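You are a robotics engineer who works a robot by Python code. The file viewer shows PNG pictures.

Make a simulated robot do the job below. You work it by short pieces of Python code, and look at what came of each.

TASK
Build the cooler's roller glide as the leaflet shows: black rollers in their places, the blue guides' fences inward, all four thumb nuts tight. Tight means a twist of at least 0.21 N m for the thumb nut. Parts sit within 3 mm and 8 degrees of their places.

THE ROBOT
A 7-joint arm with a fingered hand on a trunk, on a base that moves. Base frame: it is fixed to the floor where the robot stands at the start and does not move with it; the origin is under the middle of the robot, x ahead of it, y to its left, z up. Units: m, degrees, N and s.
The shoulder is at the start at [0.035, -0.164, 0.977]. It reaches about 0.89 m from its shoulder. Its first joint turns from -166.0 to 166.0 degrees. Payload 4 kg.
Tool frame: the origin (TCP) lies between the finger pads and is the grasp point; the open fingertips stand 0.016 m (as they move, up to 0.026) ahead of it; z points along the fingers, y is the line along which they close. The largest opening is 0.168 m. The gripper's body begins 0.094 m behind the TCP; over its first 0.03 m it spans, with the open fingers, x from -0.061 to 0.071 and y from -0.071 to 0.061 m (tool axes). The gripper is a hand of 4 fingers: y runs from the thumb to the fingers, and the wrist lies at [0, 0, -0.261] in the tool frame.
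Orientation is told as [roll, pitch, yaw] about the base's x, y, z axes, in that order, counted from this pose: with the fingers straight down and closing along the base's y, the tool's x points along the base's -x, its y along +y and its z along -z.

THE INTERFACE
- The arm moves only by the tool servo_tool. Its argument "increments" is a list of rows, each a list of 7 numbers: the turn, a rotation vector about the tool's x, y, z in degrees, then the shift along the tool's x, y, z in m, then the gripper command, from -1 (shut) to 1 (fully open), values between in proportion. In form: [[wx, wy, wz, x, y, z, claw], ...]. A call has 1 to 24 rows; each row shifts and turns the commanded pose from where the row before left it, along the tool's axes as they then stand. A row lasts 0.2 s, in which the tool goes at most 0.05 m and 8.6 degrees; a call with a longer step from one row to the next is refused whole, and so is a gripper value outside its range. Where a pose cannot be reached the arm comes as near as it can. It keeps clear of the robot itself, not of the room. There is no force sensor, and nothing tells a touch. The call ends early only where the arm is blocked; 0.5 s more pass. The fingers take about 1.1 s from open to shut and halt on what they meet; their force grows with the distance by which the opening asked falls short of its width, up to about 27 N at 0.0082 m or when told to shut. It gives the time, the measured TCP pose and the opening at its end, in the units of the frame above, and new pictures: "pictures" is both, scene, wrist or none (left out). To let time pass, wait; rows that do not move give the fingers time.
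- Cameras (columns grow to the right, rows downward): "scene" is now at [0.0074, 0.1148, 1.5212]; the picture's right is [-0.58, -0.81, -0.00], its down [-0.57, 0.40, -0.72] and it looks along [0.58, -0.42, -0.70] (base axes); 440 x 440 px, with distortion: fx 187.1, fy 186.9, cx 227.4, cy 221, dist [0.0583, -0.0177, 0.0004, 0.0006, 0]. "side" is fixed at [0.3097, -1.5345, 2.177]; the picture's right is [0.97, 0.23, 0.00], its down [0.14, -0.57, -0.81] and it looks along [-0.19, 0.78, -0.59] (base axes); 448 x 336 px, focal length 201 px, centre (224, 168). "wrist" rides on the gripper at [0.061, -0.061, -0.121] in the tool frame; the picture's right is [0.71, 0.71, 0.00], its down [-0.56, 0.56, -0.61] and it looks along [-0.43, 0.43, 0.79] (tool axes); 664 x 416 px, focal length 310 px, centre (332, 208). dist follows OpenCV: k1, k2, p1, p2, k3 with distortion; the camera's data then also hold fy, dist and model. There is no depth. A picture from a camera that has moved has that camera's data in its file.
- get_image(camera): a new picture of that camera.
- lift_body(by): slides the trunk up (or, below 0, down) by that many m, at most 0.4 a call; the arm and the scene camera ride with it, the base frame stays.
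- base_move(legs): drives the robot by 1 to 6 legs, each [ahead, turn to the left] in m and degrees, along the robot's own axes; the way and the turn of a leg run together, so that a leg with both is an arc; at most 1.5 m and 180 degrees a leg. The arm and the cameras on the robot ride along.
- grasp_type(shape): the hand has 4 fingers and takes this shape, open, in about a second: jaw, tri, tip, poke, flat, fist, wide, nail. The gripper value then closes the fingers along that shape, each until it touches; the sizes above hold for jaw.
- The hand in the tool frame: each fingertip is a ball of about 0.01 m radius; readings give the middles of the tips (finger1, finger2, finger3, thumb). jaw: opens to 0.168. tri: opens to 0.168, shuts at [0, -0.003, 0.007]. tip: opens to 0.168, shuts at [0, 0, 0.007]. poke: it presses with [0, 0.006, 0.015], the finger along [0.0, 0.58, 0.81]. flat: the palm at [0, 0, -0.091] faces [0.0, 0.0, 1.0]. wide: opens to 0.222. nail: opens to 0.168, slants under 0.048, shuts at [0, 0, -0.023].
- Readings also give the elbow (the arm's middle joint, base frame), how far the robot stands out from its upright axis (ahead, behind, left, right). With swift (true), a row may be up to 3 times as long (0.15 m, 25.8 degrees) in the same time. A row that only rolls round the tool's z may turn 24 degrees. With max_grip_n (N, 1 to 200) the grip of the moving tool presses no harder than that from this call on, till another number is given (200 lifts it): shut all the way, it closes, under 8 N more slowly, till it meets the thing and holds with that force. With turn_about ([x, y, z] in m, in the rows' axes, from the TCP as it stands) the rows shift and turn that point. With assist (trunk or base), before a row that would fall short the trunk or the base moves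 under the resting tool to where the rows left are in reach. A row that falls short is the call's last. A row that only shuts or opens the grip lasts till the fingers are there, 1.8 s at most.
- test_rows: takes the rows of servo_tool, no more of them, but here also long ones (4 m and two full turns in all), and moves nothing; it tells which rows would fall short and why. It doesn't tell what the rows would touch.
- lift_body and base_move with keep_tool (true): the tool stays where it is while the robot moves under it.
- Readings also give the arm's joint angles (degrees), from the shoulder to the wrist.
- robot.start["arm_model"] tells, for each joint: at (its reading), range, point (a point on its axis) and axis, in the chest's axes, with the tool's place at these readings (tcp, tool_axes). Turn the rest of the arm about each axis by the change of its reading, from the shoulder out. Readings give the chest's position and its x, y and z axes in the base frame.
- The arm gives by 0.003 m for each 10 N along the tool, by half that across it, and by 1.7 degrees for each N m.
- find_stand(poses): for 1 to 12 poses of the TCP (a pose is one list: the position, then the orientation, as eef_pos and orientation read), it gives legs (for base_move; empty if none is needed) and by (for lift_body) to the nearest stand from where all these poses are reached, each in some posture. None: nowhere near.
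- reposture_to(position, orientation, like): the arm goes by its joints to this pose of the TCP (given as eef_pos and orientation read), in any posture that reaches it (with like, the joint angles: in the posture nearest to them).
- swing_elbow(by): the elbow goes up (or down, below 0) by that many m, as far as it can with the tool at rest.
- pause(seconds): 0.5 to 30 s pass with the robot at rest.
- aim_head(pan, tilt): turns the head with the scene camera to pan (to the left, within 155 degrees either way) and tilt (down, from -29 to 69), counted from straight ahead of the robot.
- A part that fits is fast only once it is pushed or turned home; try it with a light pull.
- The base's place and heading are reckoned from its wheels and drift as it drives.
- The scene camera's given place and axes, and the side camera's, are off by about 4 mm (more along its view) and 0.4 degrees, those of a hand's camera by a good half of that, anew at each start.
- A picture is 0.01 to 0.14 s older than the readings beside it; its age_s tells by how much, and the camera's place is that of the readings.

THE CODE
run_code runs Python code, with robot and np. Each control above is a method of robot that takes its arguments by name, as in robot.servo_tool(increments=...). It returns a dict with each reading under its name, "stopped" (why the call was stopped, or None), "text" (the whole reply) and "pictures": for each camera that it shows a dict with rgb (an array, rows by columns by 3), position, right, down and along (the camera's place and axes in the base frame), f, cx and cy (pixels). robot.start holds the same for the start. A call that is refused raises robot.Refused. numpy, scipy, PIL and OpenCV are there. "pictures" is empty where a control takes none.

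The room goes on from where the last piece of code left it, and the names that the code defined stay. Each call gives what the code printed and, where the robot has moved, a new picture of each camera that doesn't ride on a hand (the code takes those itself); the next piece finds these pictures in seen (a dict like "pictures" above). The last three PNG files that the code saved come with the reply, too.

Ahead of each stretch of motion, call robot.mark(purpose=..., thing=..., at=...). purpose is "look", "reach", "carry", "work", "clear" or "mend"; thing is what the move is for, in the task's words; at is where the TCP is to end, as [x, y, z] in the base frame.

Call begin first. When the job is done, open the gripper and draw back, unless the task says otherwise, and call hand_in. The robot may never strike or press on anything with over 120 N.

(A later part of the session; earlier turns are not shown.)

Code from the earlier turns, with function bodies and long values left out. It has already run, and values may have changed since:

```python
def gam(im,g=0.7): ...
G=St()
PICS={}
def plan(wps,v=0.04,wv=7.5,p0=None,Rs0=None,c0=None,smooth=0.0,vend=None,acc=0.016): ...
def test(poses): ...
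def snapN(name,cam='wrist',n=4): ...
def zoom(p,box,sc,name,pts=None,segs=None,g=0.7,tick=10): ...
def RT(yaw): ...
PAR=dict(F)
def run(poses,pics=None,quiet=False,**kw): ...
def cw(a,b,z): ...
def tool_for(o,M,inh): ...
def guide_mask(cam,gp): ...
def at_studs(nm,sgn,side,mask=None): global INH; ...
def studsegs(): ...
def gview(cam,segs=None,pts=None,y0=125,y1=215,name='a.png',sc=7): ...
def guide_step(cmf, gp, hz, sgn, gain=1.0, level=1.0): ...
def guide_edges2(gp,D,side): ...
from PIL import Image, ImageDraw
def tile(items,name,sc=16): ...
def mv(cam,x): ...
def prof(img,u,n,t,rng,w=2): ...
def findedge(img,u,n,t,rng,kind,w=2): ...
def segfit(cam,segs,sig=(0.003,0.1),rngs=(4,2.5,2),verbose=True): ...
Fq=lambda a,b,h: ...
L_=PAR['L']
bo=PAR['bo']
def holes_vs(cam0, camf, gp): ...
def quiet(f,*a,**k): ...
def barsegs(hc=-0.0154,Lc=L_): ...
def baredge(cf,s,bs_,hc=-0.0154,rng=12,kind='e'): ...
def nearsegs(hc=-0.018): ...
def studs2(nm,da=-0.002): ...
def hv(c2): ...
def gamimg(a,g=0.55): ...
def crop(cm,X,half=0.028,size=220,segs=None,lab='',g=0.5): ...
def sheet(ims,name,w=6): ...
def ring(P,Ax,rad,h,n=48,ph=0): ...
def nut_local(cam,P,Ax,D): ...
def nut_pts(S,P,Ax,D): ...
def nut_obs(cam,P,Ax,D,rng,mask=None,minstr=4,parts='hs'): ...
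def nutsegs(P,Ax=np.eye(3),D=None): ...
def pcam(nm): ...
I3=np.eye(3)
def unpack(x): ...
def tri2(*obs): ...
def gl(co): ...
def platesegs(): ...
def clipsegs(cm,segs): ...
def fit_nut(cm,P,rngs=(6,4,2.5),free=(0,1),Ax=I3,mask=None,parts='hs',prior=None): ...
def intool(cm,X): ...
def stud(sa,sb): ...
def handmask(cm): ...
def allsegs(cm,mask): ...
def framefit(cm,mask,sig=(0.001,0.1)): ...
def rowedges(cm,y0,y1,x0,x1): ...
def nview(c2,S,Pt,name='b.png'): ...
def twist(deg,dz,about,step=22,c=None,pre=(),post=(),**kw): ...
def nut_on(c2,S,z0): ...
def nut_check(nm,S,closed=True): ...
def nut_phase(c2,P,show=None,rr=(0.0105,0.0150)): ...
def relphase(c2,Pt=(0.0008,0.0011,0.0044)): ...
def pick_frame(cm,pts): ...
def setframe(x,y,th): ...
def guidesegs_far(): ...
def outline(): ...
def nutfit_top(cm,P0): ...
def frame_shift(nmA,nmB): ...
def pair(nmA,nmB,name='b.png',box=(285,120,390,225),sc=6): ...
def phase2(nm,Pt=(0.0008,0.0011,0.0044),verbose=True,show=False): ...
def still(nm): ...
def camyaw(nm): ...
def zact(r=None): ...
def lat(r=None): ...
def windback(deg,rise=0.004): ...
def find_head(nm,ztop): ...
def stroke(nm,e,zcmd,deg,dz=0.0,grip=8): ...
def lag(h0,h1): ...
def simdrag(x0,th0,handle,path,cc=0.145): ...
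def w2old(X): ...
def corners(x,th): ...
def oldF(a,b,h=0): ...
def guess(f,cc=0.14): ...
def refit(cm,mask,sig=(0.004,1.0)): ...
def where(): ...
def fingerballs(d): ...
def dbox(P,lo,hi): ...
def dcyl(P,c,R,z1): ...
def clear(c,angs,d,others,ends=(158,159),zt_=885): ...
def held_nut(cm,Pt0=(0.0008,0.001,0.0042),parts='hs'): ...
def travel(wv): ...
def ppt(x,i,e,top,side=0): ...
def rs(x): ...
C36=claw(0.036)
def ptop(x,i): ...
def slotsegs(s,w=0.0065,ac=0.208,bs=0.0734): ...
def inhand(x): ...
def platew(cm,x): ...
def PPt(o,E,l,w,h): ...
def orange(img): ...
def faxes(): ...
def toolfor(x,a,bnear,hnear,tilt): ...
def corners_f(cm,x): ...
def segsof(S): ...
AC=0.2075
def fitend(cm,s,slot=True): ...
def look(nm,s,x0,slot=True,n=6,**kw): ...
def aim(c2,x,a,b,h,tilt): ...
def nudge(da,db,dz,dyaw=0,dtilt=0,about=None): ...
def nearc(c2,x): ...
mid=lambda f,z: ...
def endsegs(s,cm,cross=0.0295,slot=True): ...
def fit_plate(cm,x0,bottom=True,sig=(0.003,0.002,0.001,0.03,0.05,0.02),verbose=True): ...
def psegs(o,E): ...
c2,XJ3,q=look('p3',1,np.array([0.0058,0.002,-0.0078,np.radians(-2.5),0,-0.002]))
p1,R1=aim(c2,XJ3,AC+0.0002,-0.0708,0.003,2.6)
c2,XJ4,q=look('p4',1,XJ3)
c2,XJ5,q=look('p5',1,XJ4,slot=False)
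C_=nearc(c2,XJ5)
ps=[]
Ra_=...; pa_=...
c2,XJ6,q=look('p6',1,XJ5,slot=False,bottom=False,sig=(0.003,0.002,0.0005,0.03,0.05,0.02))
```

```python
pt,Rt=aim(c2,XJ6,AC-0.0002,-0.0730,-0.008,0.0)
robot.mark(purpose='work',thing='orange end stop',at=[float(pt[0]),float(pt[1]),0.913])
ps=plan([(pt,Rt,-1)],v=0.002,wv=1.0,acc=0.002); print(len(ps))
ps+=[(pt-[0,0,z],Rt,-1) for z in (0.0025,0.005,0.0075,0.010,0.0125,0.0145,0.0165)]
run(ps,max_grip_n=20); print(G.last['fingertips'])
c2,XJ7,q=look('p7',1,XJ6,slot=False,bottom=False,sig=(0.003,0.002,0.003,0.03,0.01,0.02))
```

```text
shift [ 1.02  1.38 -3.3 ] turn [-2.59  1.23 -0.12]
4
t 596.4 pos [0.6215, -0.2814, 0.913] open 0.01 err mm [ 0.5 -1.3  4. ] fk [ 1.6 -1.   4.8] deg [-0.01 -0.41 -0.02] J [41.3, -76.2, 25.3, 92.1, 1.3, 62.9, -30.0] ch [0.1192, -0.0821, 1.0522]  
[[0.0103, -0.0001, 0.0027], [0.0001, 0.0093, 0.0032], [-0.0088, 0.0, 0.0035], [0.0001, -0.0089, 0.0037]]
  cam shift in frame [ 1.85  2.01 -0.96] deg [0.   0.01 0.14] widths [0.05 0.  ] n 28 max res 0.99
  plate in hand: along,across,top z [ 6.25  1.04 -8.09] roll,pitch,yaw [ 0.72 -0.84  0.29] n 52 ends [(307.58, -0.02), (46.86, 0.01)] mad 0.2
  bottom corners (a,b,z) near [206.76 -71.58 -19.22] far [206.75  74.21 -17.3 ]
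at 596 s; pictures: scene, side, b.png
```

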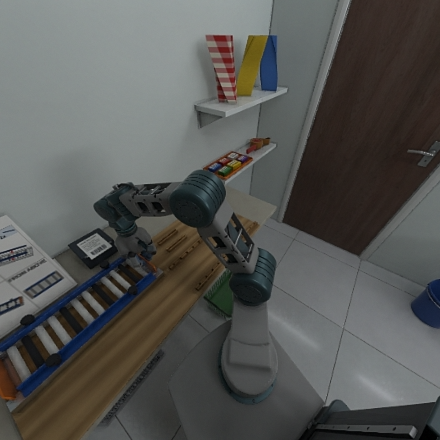

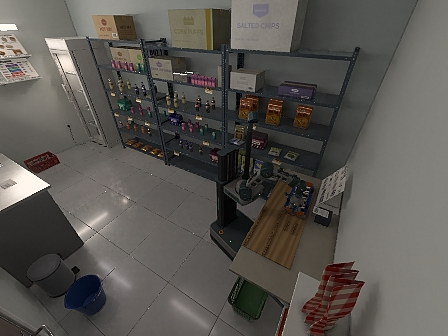

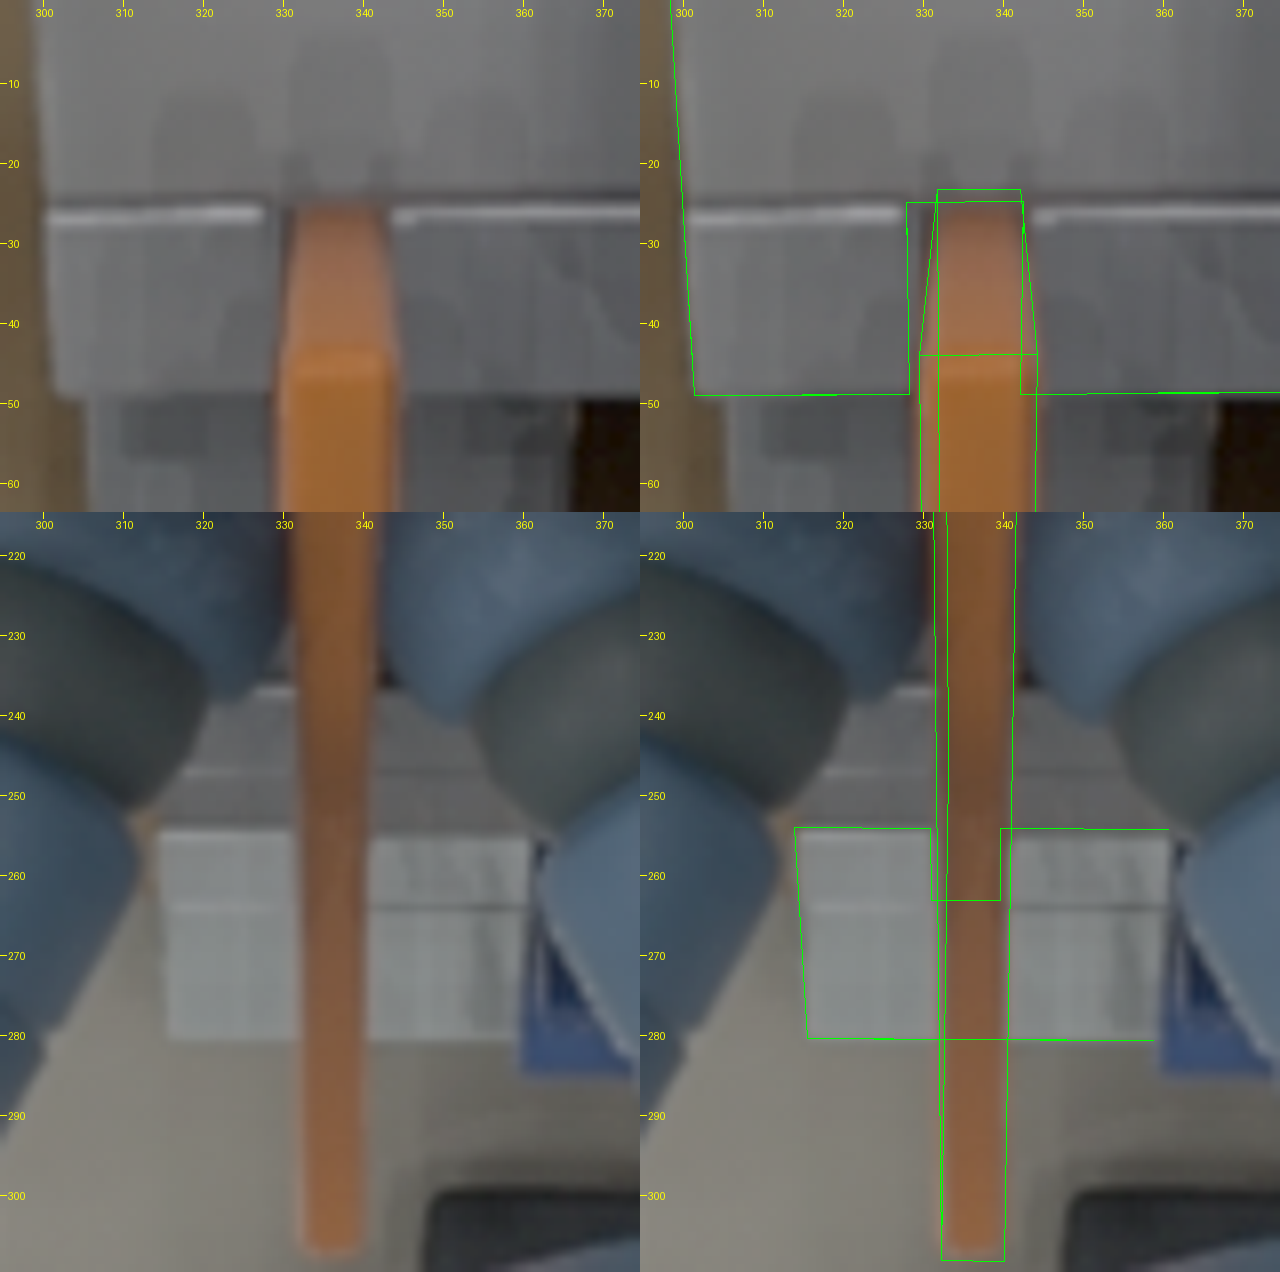

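```python
pz=G.p.copy(); print(pz)
run([(np.r_[pz[:2],z],G.R,-1) for z in (0.9125,0.9155,0.9168,0.9179)],max_grip_n=20); print(G.last['fingertips'])
c2,XJ8,q=look('p8',1,XJ7,slot=False,bottom=False,sig=(0.003,0.002,0.003,0.03,0.01,0.02))
```

```text
[ 0.621  -0.2801  0.909 ]
t 597.6 pos [0.6218, -0.2822, 0.9152] open 0.0099 err mm [ 0.8 -2.1 -2.7] fk [ 0.4 -0.9 -4.6] deg [ 0.01 -0.14  0.09] J [41.1, -76.0, 25.1, 92.1, 1.3, 63.3, -30.1] ch [0.1189, -0.0823, 1.0508]  
[[0.0103, -0.0001, 0.0027], [0.0001, 0.0093, 0.0032], [-0.0088, 0.0, 0.0035], [0.0001, -0.0089, 0.0037]]
  cam shift in frame [1.61 2.75 0.05] deg [ 0.01 -0.01 -0.06] widths [0.09 0.  ] n 28 max res 1.42
  plate in hand: along,across,top z [ 6.24  0.94 -7.89] roll,pitch,yaw [ 0.86 -1.06  0.33] n 52 ends [(307.67, -0.02), (46.55, 0.01)] mad 0.2
  bottom corners (a,b,z) near [206.85 -71.5  -18.26] far [206.94  74.29 -16.42]
at 598 s; pictures: scene, side, b.png
```

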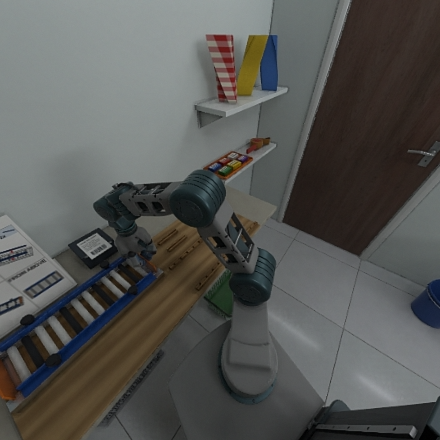

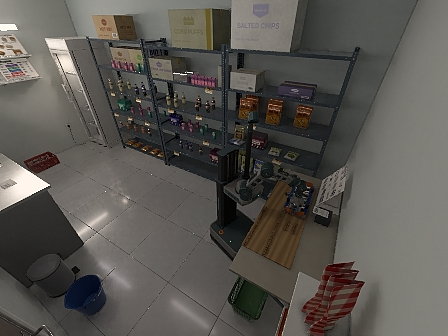

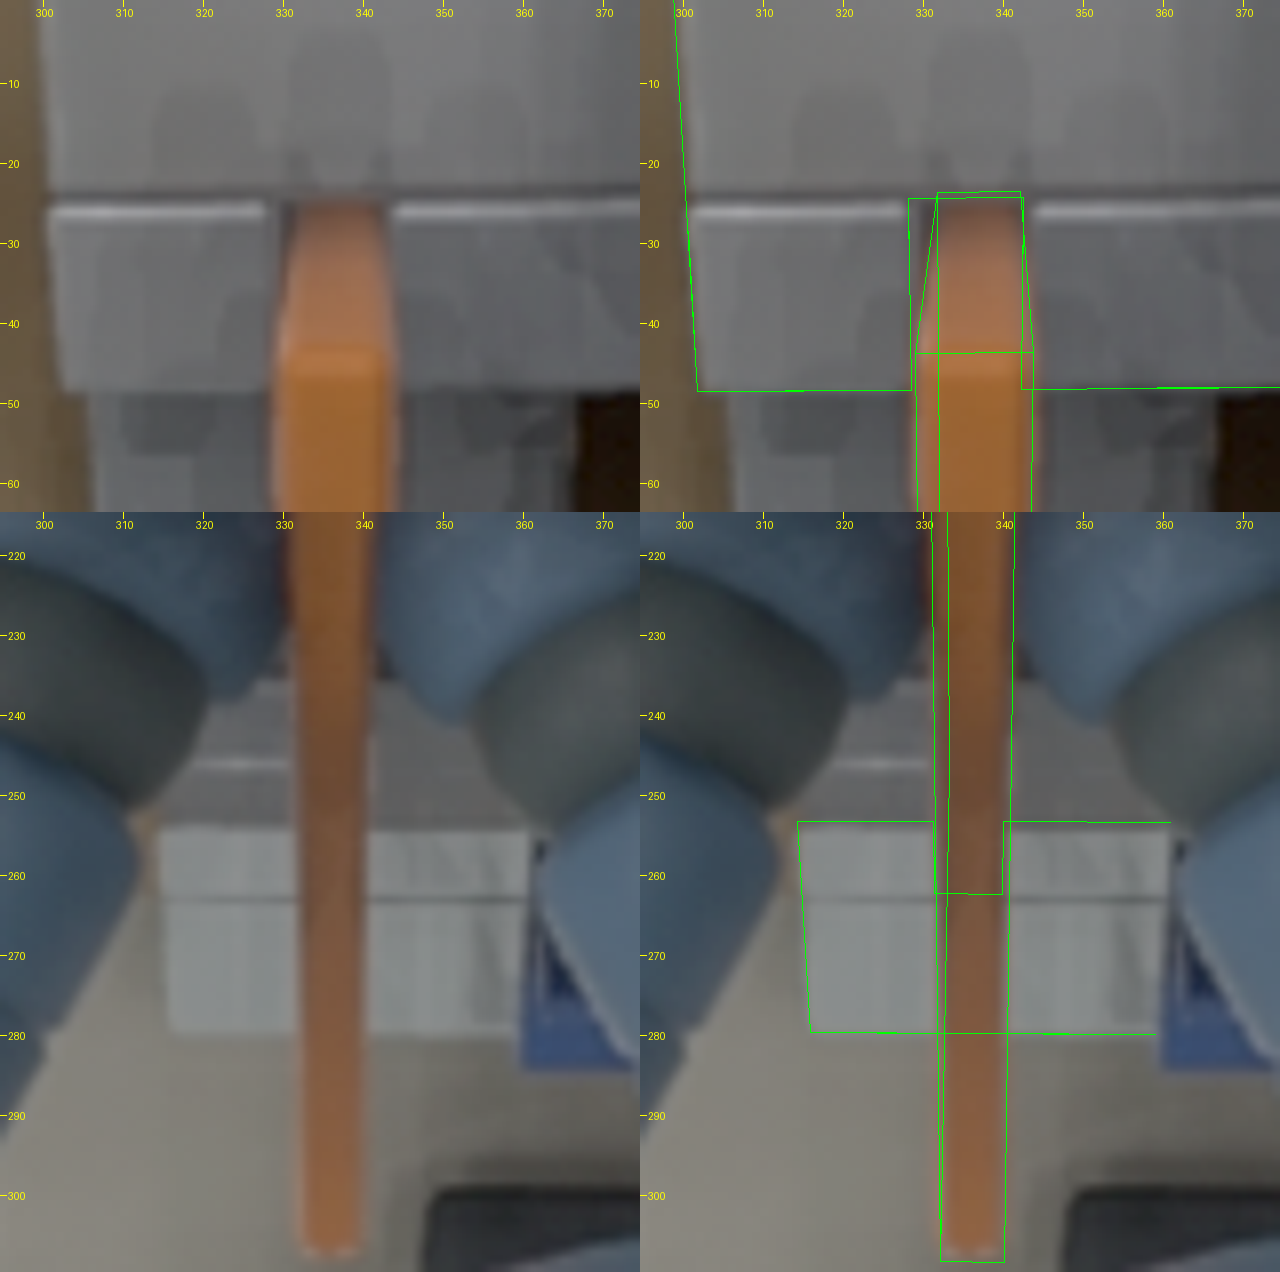

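```python
run([(np.r_[pz[:2],0.9191],G.R,-1)],max_grip_n=20); print(G.last['fingertips'])
c2,XJ9,q=look('p9',1,XJ8,slot=False,bottom=False,sig=(0.003,0.002,0.003,0.03,0.01,0.02))
```

```text
t 598.2 pos [0.6221, -0.2817, 0.9153] open 0.0099 err mm [ 1.1 -1.6 -3.8] fk [-0.3 -0.9 -5. ] deg [ 0.02 -0.04  0.08] J [41.1, -76.0, 25.0, 92.1, 1.3, 63.5, -30.1] ch [0.1189, -0.0823, 1.0509]  
[[0.0103, -0.0001, 0.0027], [0.0001, 0.0093, 0.0032], [-0.0088, 0.0, 0.0035], [0.0001, -0.0089, 0.0037]]
  cam shift in frame [2.19 2.78 0.75] deg [-0.01 -0.02  0.01] widths [0.09 0.  ] n 29 max res 1.13
  plate in hand: along,across,top z [ 6.29  0.93 -7.77] roll,pitch,yaw [ 0.88 -1.17  0.33] n 52 ends [(307.74, -0.02), (46.56, 0.0)] mad 0.16
  bottom corners (a,b,z) near [206.93 -71.34 -17.22] far [206.93  74.45 -15.32]
at 598 s; pictures: scene, side, b.png
```

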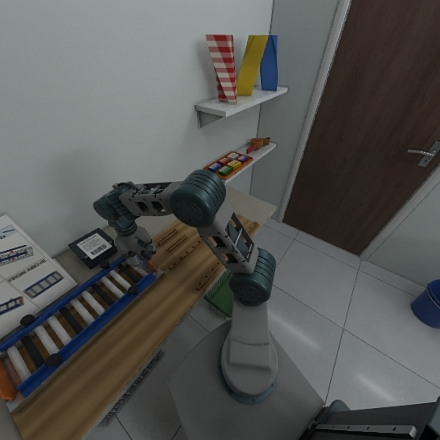

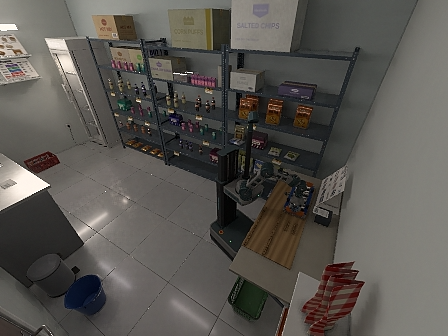

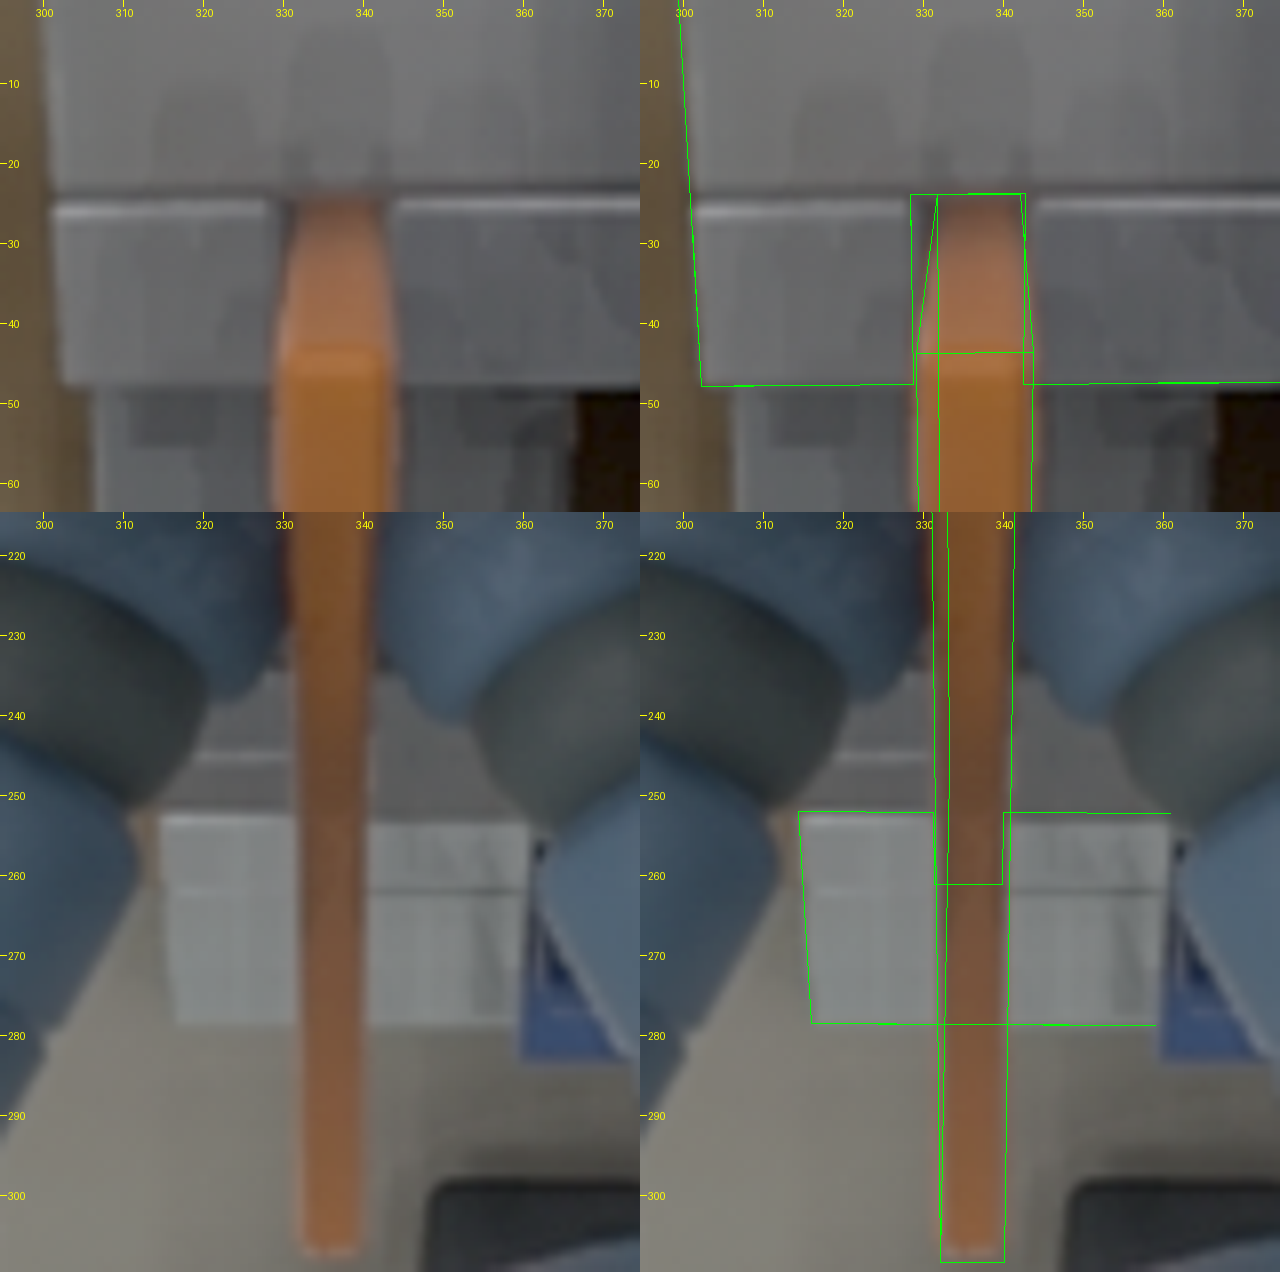

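```python
run([(np.r_[pz[:2],0.9170],G.R,-1),(np.r_[pz[:2],0.9152],G.R,-1)],quiet=True,max_grip_n=20)
pF=Fq(0.03,-0.11,0); pF[2]=1.16
robot.mark(purpose='clear',thing='orange end stop',at=[float(v) for v in pF])
run([(G.p,G.R,C36)]); print(G.last['fingertips'])
c2,XJ10,q=look('p10',1,XJ7,slot=False,bottom=False,sig=(0.003,0.002,0.003,0.05,0.02,0.02))
```

```text
t 600.0 pos [0.6219, -0.2819, 0.9116] open 0.0372 err mm [ 0.9 -1.8 -3.6] fk [-0.2 -1.1 -3.9] deg [ 0.01 -0.14 -0.02] J [41.2, -76.1, 25.2, 92.4, 1.3, 62.9, -30.0] ch [0.1189, -0.0823, 1.0509]  
[[0.0271, -0.0003, 0.0054], [-0.0005, 0.0281, 0.0061], [-0.0291, 0.0002, 0.0051], [0.0001, -0.028, 0.0078]]
  cam shift in frame [2.14 2.45 0.12] deg [-0.02 -0.01  0.28] widths [0.02 0.  ] n 27 max res 1.48
  plate in hand: along,across,top z [ 7.07  0.9  -8.36] roll,pitch,yaw [ 0.96 -1.27  0.78] n 52 ends [(309.51, -0.02), (49.45, 0.0)] mad 0.2
  bottom corners (a,b,z) near [207.84 -70.96 -20.3 ] far [206.16  74.81 -17.87]
at 600 s; pictures: scene, side, b.png
```

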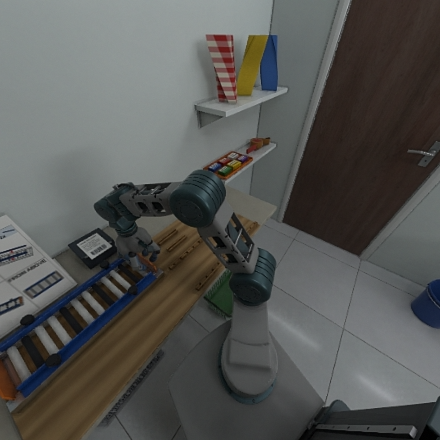

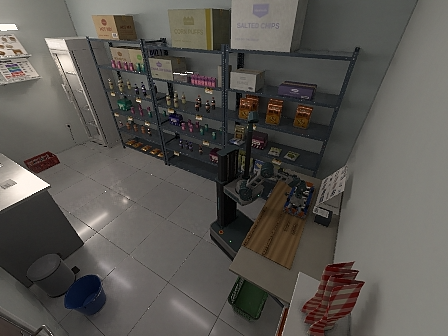

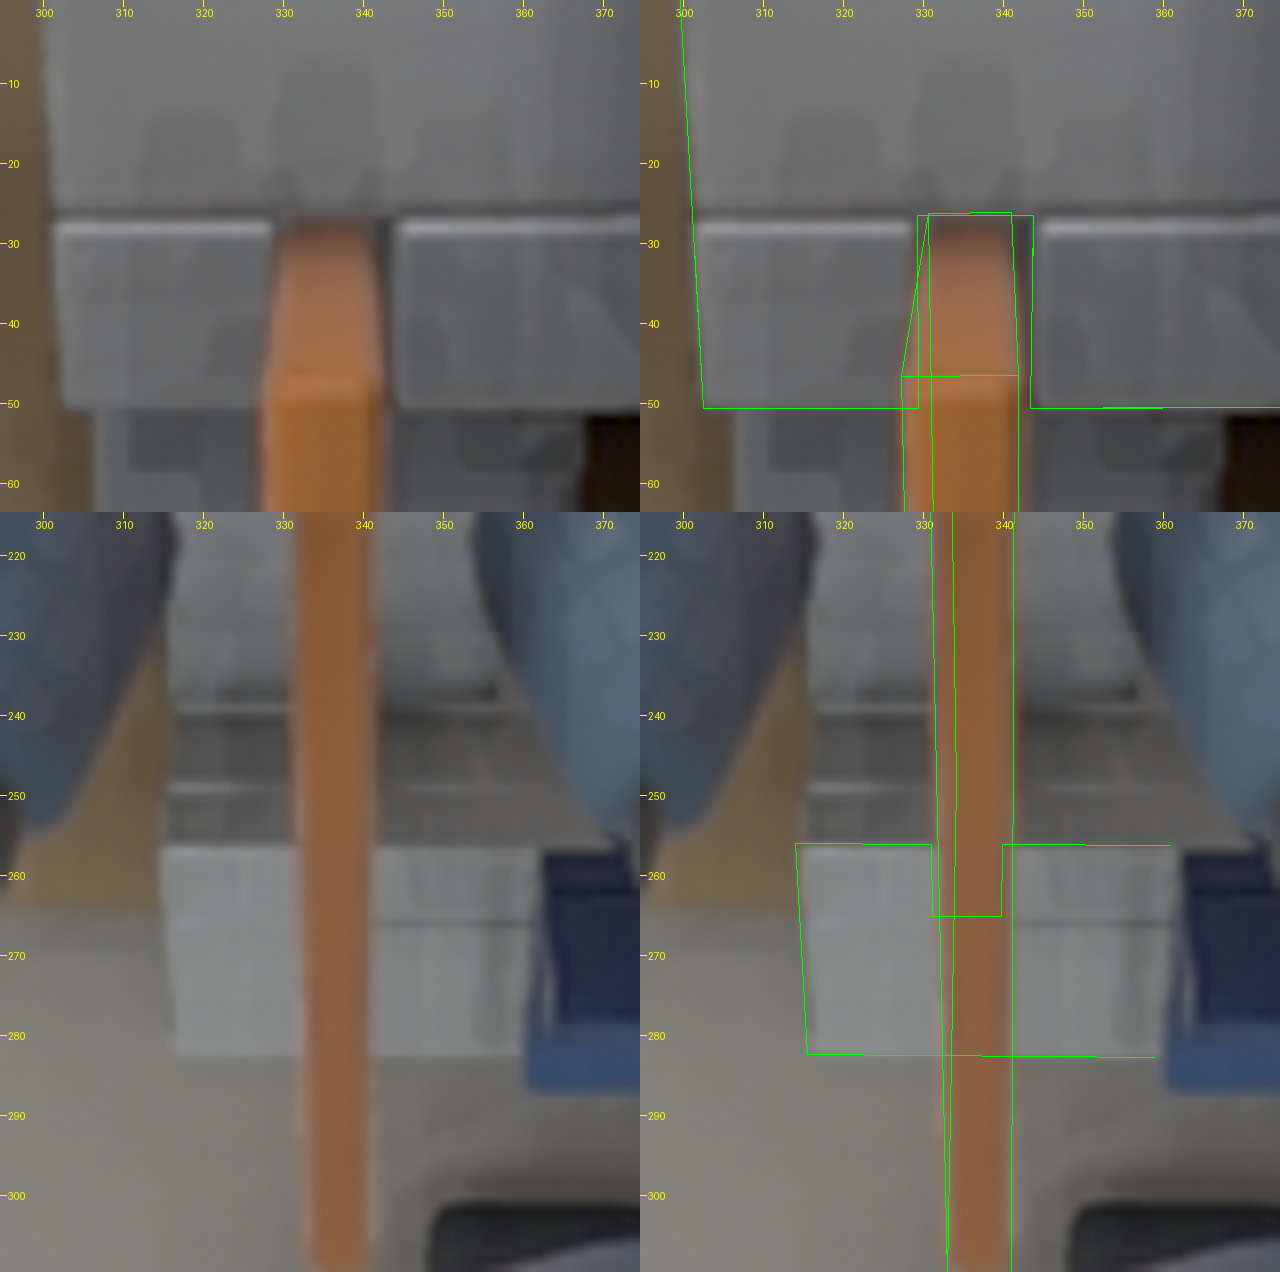

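```python
RE=RT(PAR['th']-45)
wps=[(G.p+[0,0,0.06],G.R,C36),(pF,RE,1.0)]
ps=plan(wps,v=0.04,wv=7,smooth=0.5)
for p_,R_,c_ in ps: print(np.round(p_,3),round(c_,2))
t_=test(ps); assert 'every row' in t_['text']
run(ps)
snapN('f1',n=8); cm=pcam('f1')
zoom(cm,(0,0,664,416),2,'a.png',g=0.7,tick=50)
zoom(cm,(160,40,510,240),4,'b.png',g=0.7,tick=20)
```

```text
[ 0.621 -0.28   0.931] -0.57
[ 0.621 -0.279  0.963] -0.57
[ 0.616 -0.26   0.994] -0.41
[ 0.609 -0.232  1.021] -0.19
[ 0.601 -0.203  1.047] 0.04
[ 0.594 -0.175  1.074] 0.27
[ 0.587 -0.146  1.101] 0.5
[ 0.58  -0.118  1.128] 0.73
[ 0.574 -0.095  1.149] 0.91
[ 0.571 -0.084  1.16 ] 1.0
every row is in reach
fingertips at the last pose, as now bent (base frame): [[0.557, -0.061, 1.15], [0.595, -0.071, 1.15], [0.585, -0.109, 1.15], [0.547, -0.099, 1.149]]
t 602.9 pos [0.5721, -0.0842, 1.1548] open 0.1678 err mm [ 1.1 -0.3 -5.2] fk [ 2.4  0.1 -3.5] deg [-0.12  0.08  0.04] J [-8.0, -49.5, -6.4, 83.4, -0.3, 103.1, -6.4] ch [0.1202, -0.082, 1.0533]
at 603 s; pictures: scene, side, a.png, b.png
```

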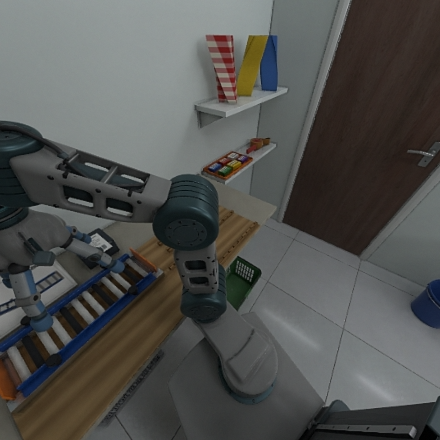

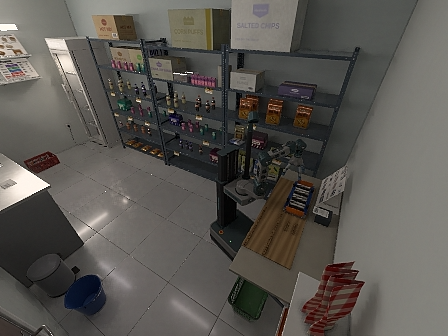

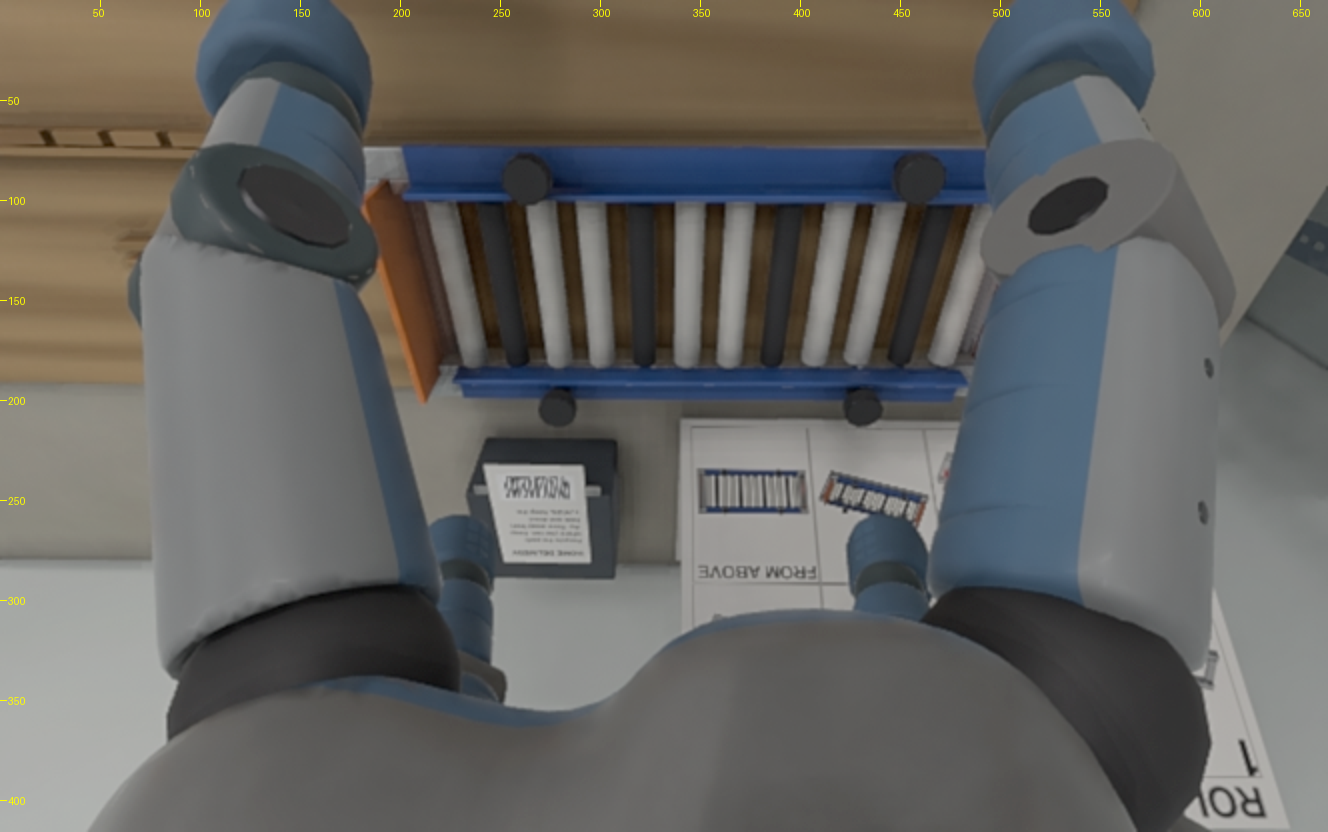

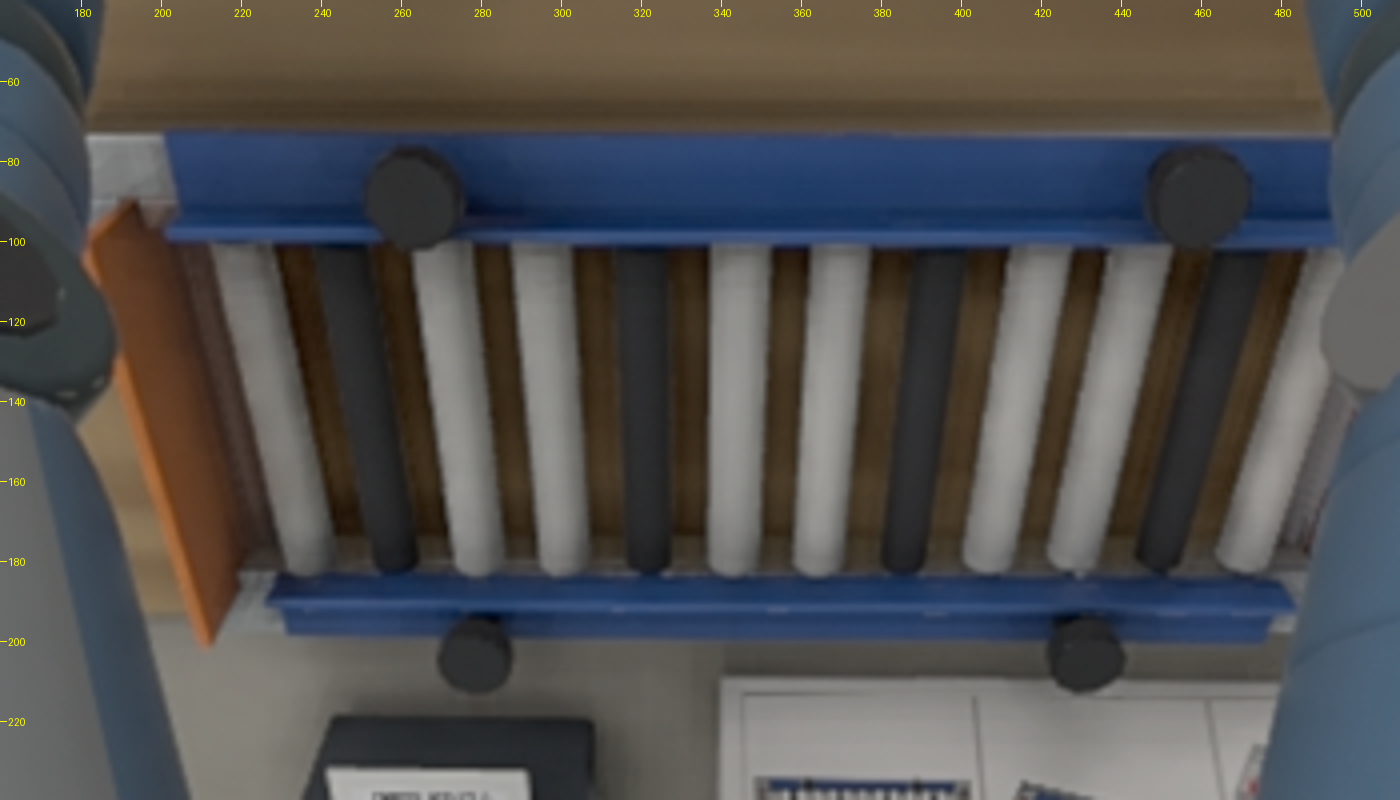

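```python
sg=[np.array([Fq(s*AC,-0.0729,0),Fq(s*AC,-0.0729,0.036),Fq(s*AC,0.0729,0.036),Fq(s*AC,0.0729,0)]) for s in(-1,1)]
for sa in(-1,1):
    for sb in(-1,1):
        q_=ring(np.r_[stud(sa,sb)[:2],0.918],I3,0.0132,0,24); sg.append(np.r_[q_,q_[:1]])
sg+=[np.array([Fq(-L_,t*bo,0),Fq(L_,t*bo,0)]) for t in(-1,1)]
sg+=[np.array([Fq((k-6.5)*PAR['pitch'],-0.05,-0.004),Fq((k-6.5)*PAR['pitch'],0.05,-0.004)]) for k in range(1,13)]
c3=mv(cm,np.r_[np.ravel(Fq(0.0018,0.0024,0)-Fq(0,0,0)),0,0,0])
zoom(c3,(160,40,510,240),4,'a.png',g=0.7,tick=20,segs=sg)
snapN('f2',cam='scene',n=8); sc=PICS['f2']
A_=zoom(sc,(0,220,200,420),5,'b.png',g=0.6,tick=20)
snapN('f3',cam='side',n=8)
s0=robot.start['pictures']['side']['rgb']
Image.fromarray(np.concatenate([np.array(Image.fromarray(gam(x,0.6)).crop((200,130,380,330)).resize((720,800),Image.BICUBIC)) for x in (s0,PICS['f3']['rgb'])],1)).save('c.png')
```

```text
at 603 s; pictures: a.png, b.png, c.png
```

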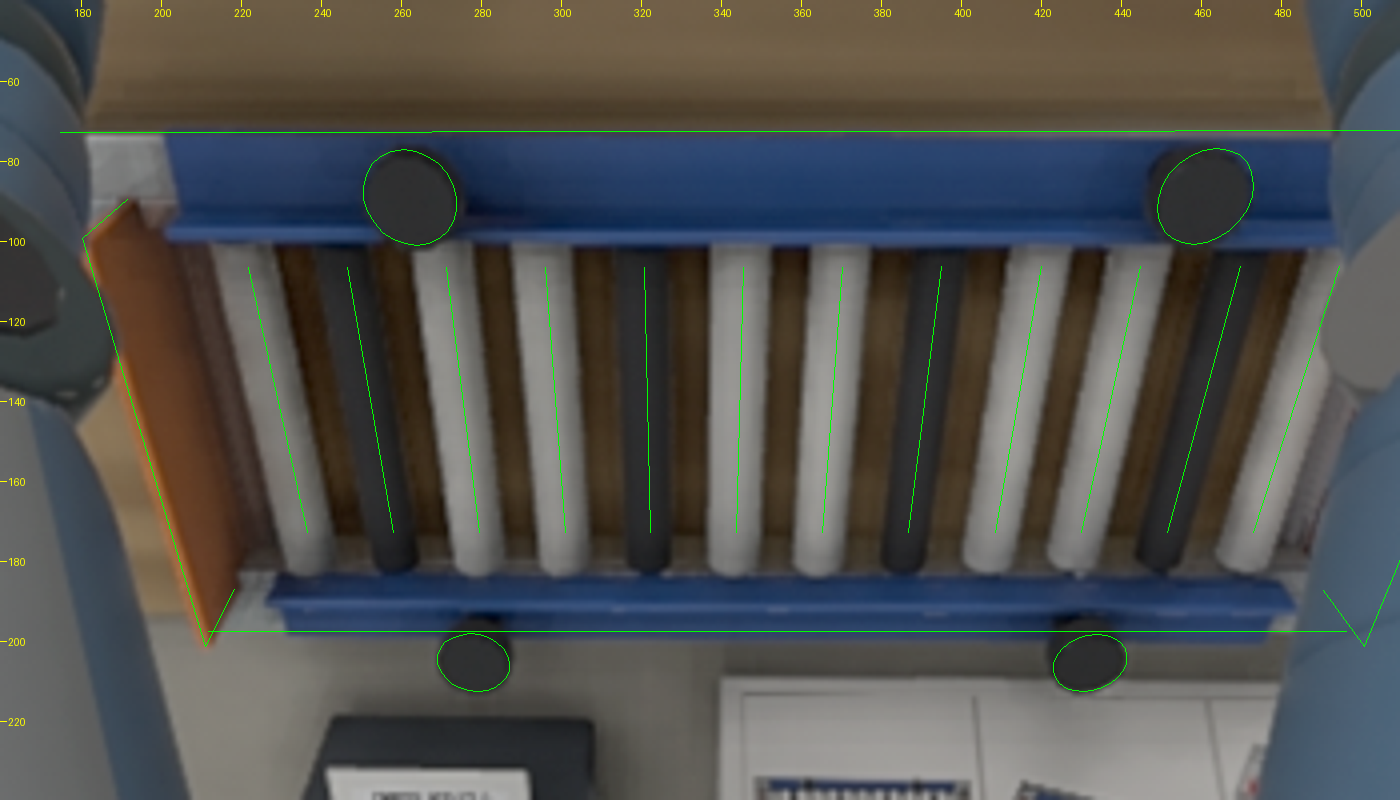

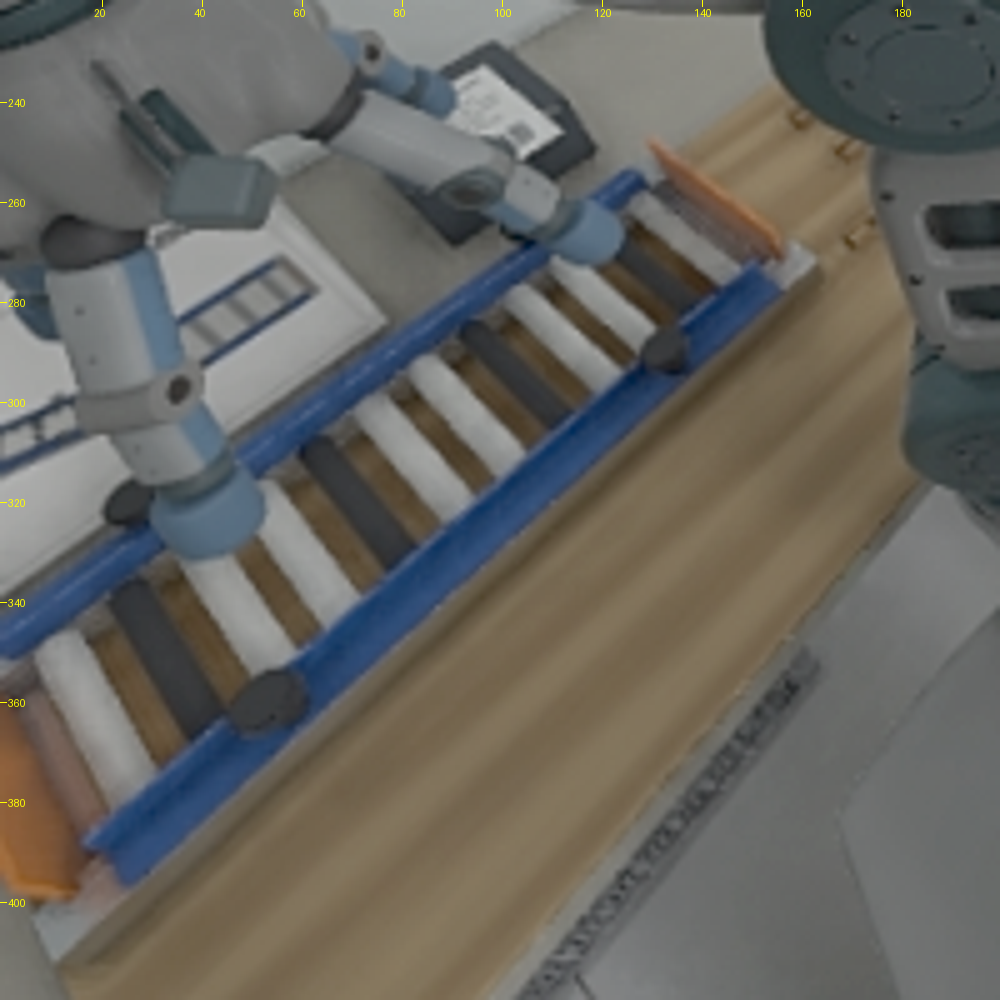

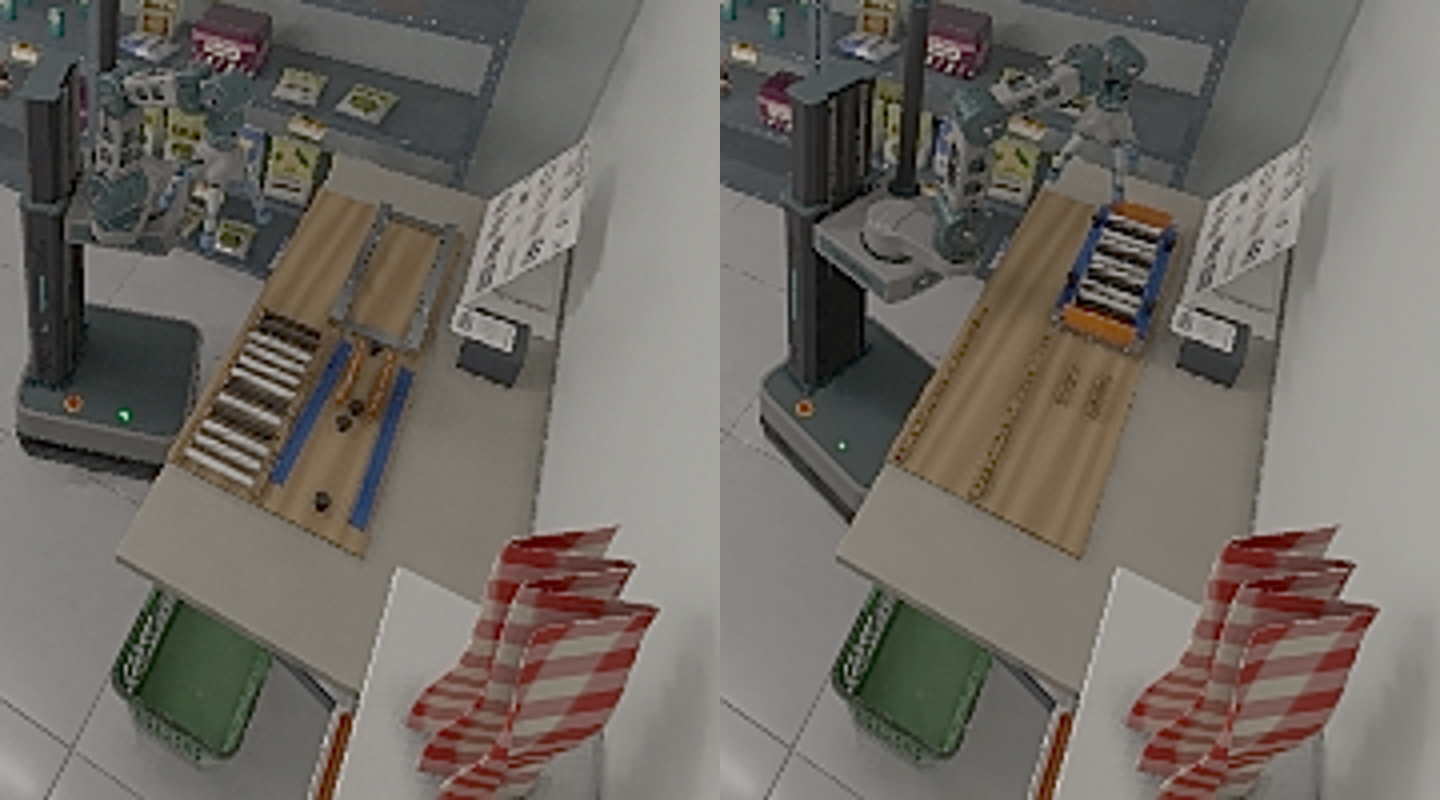

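Request:
hand_in()

```text
Handed in.
```

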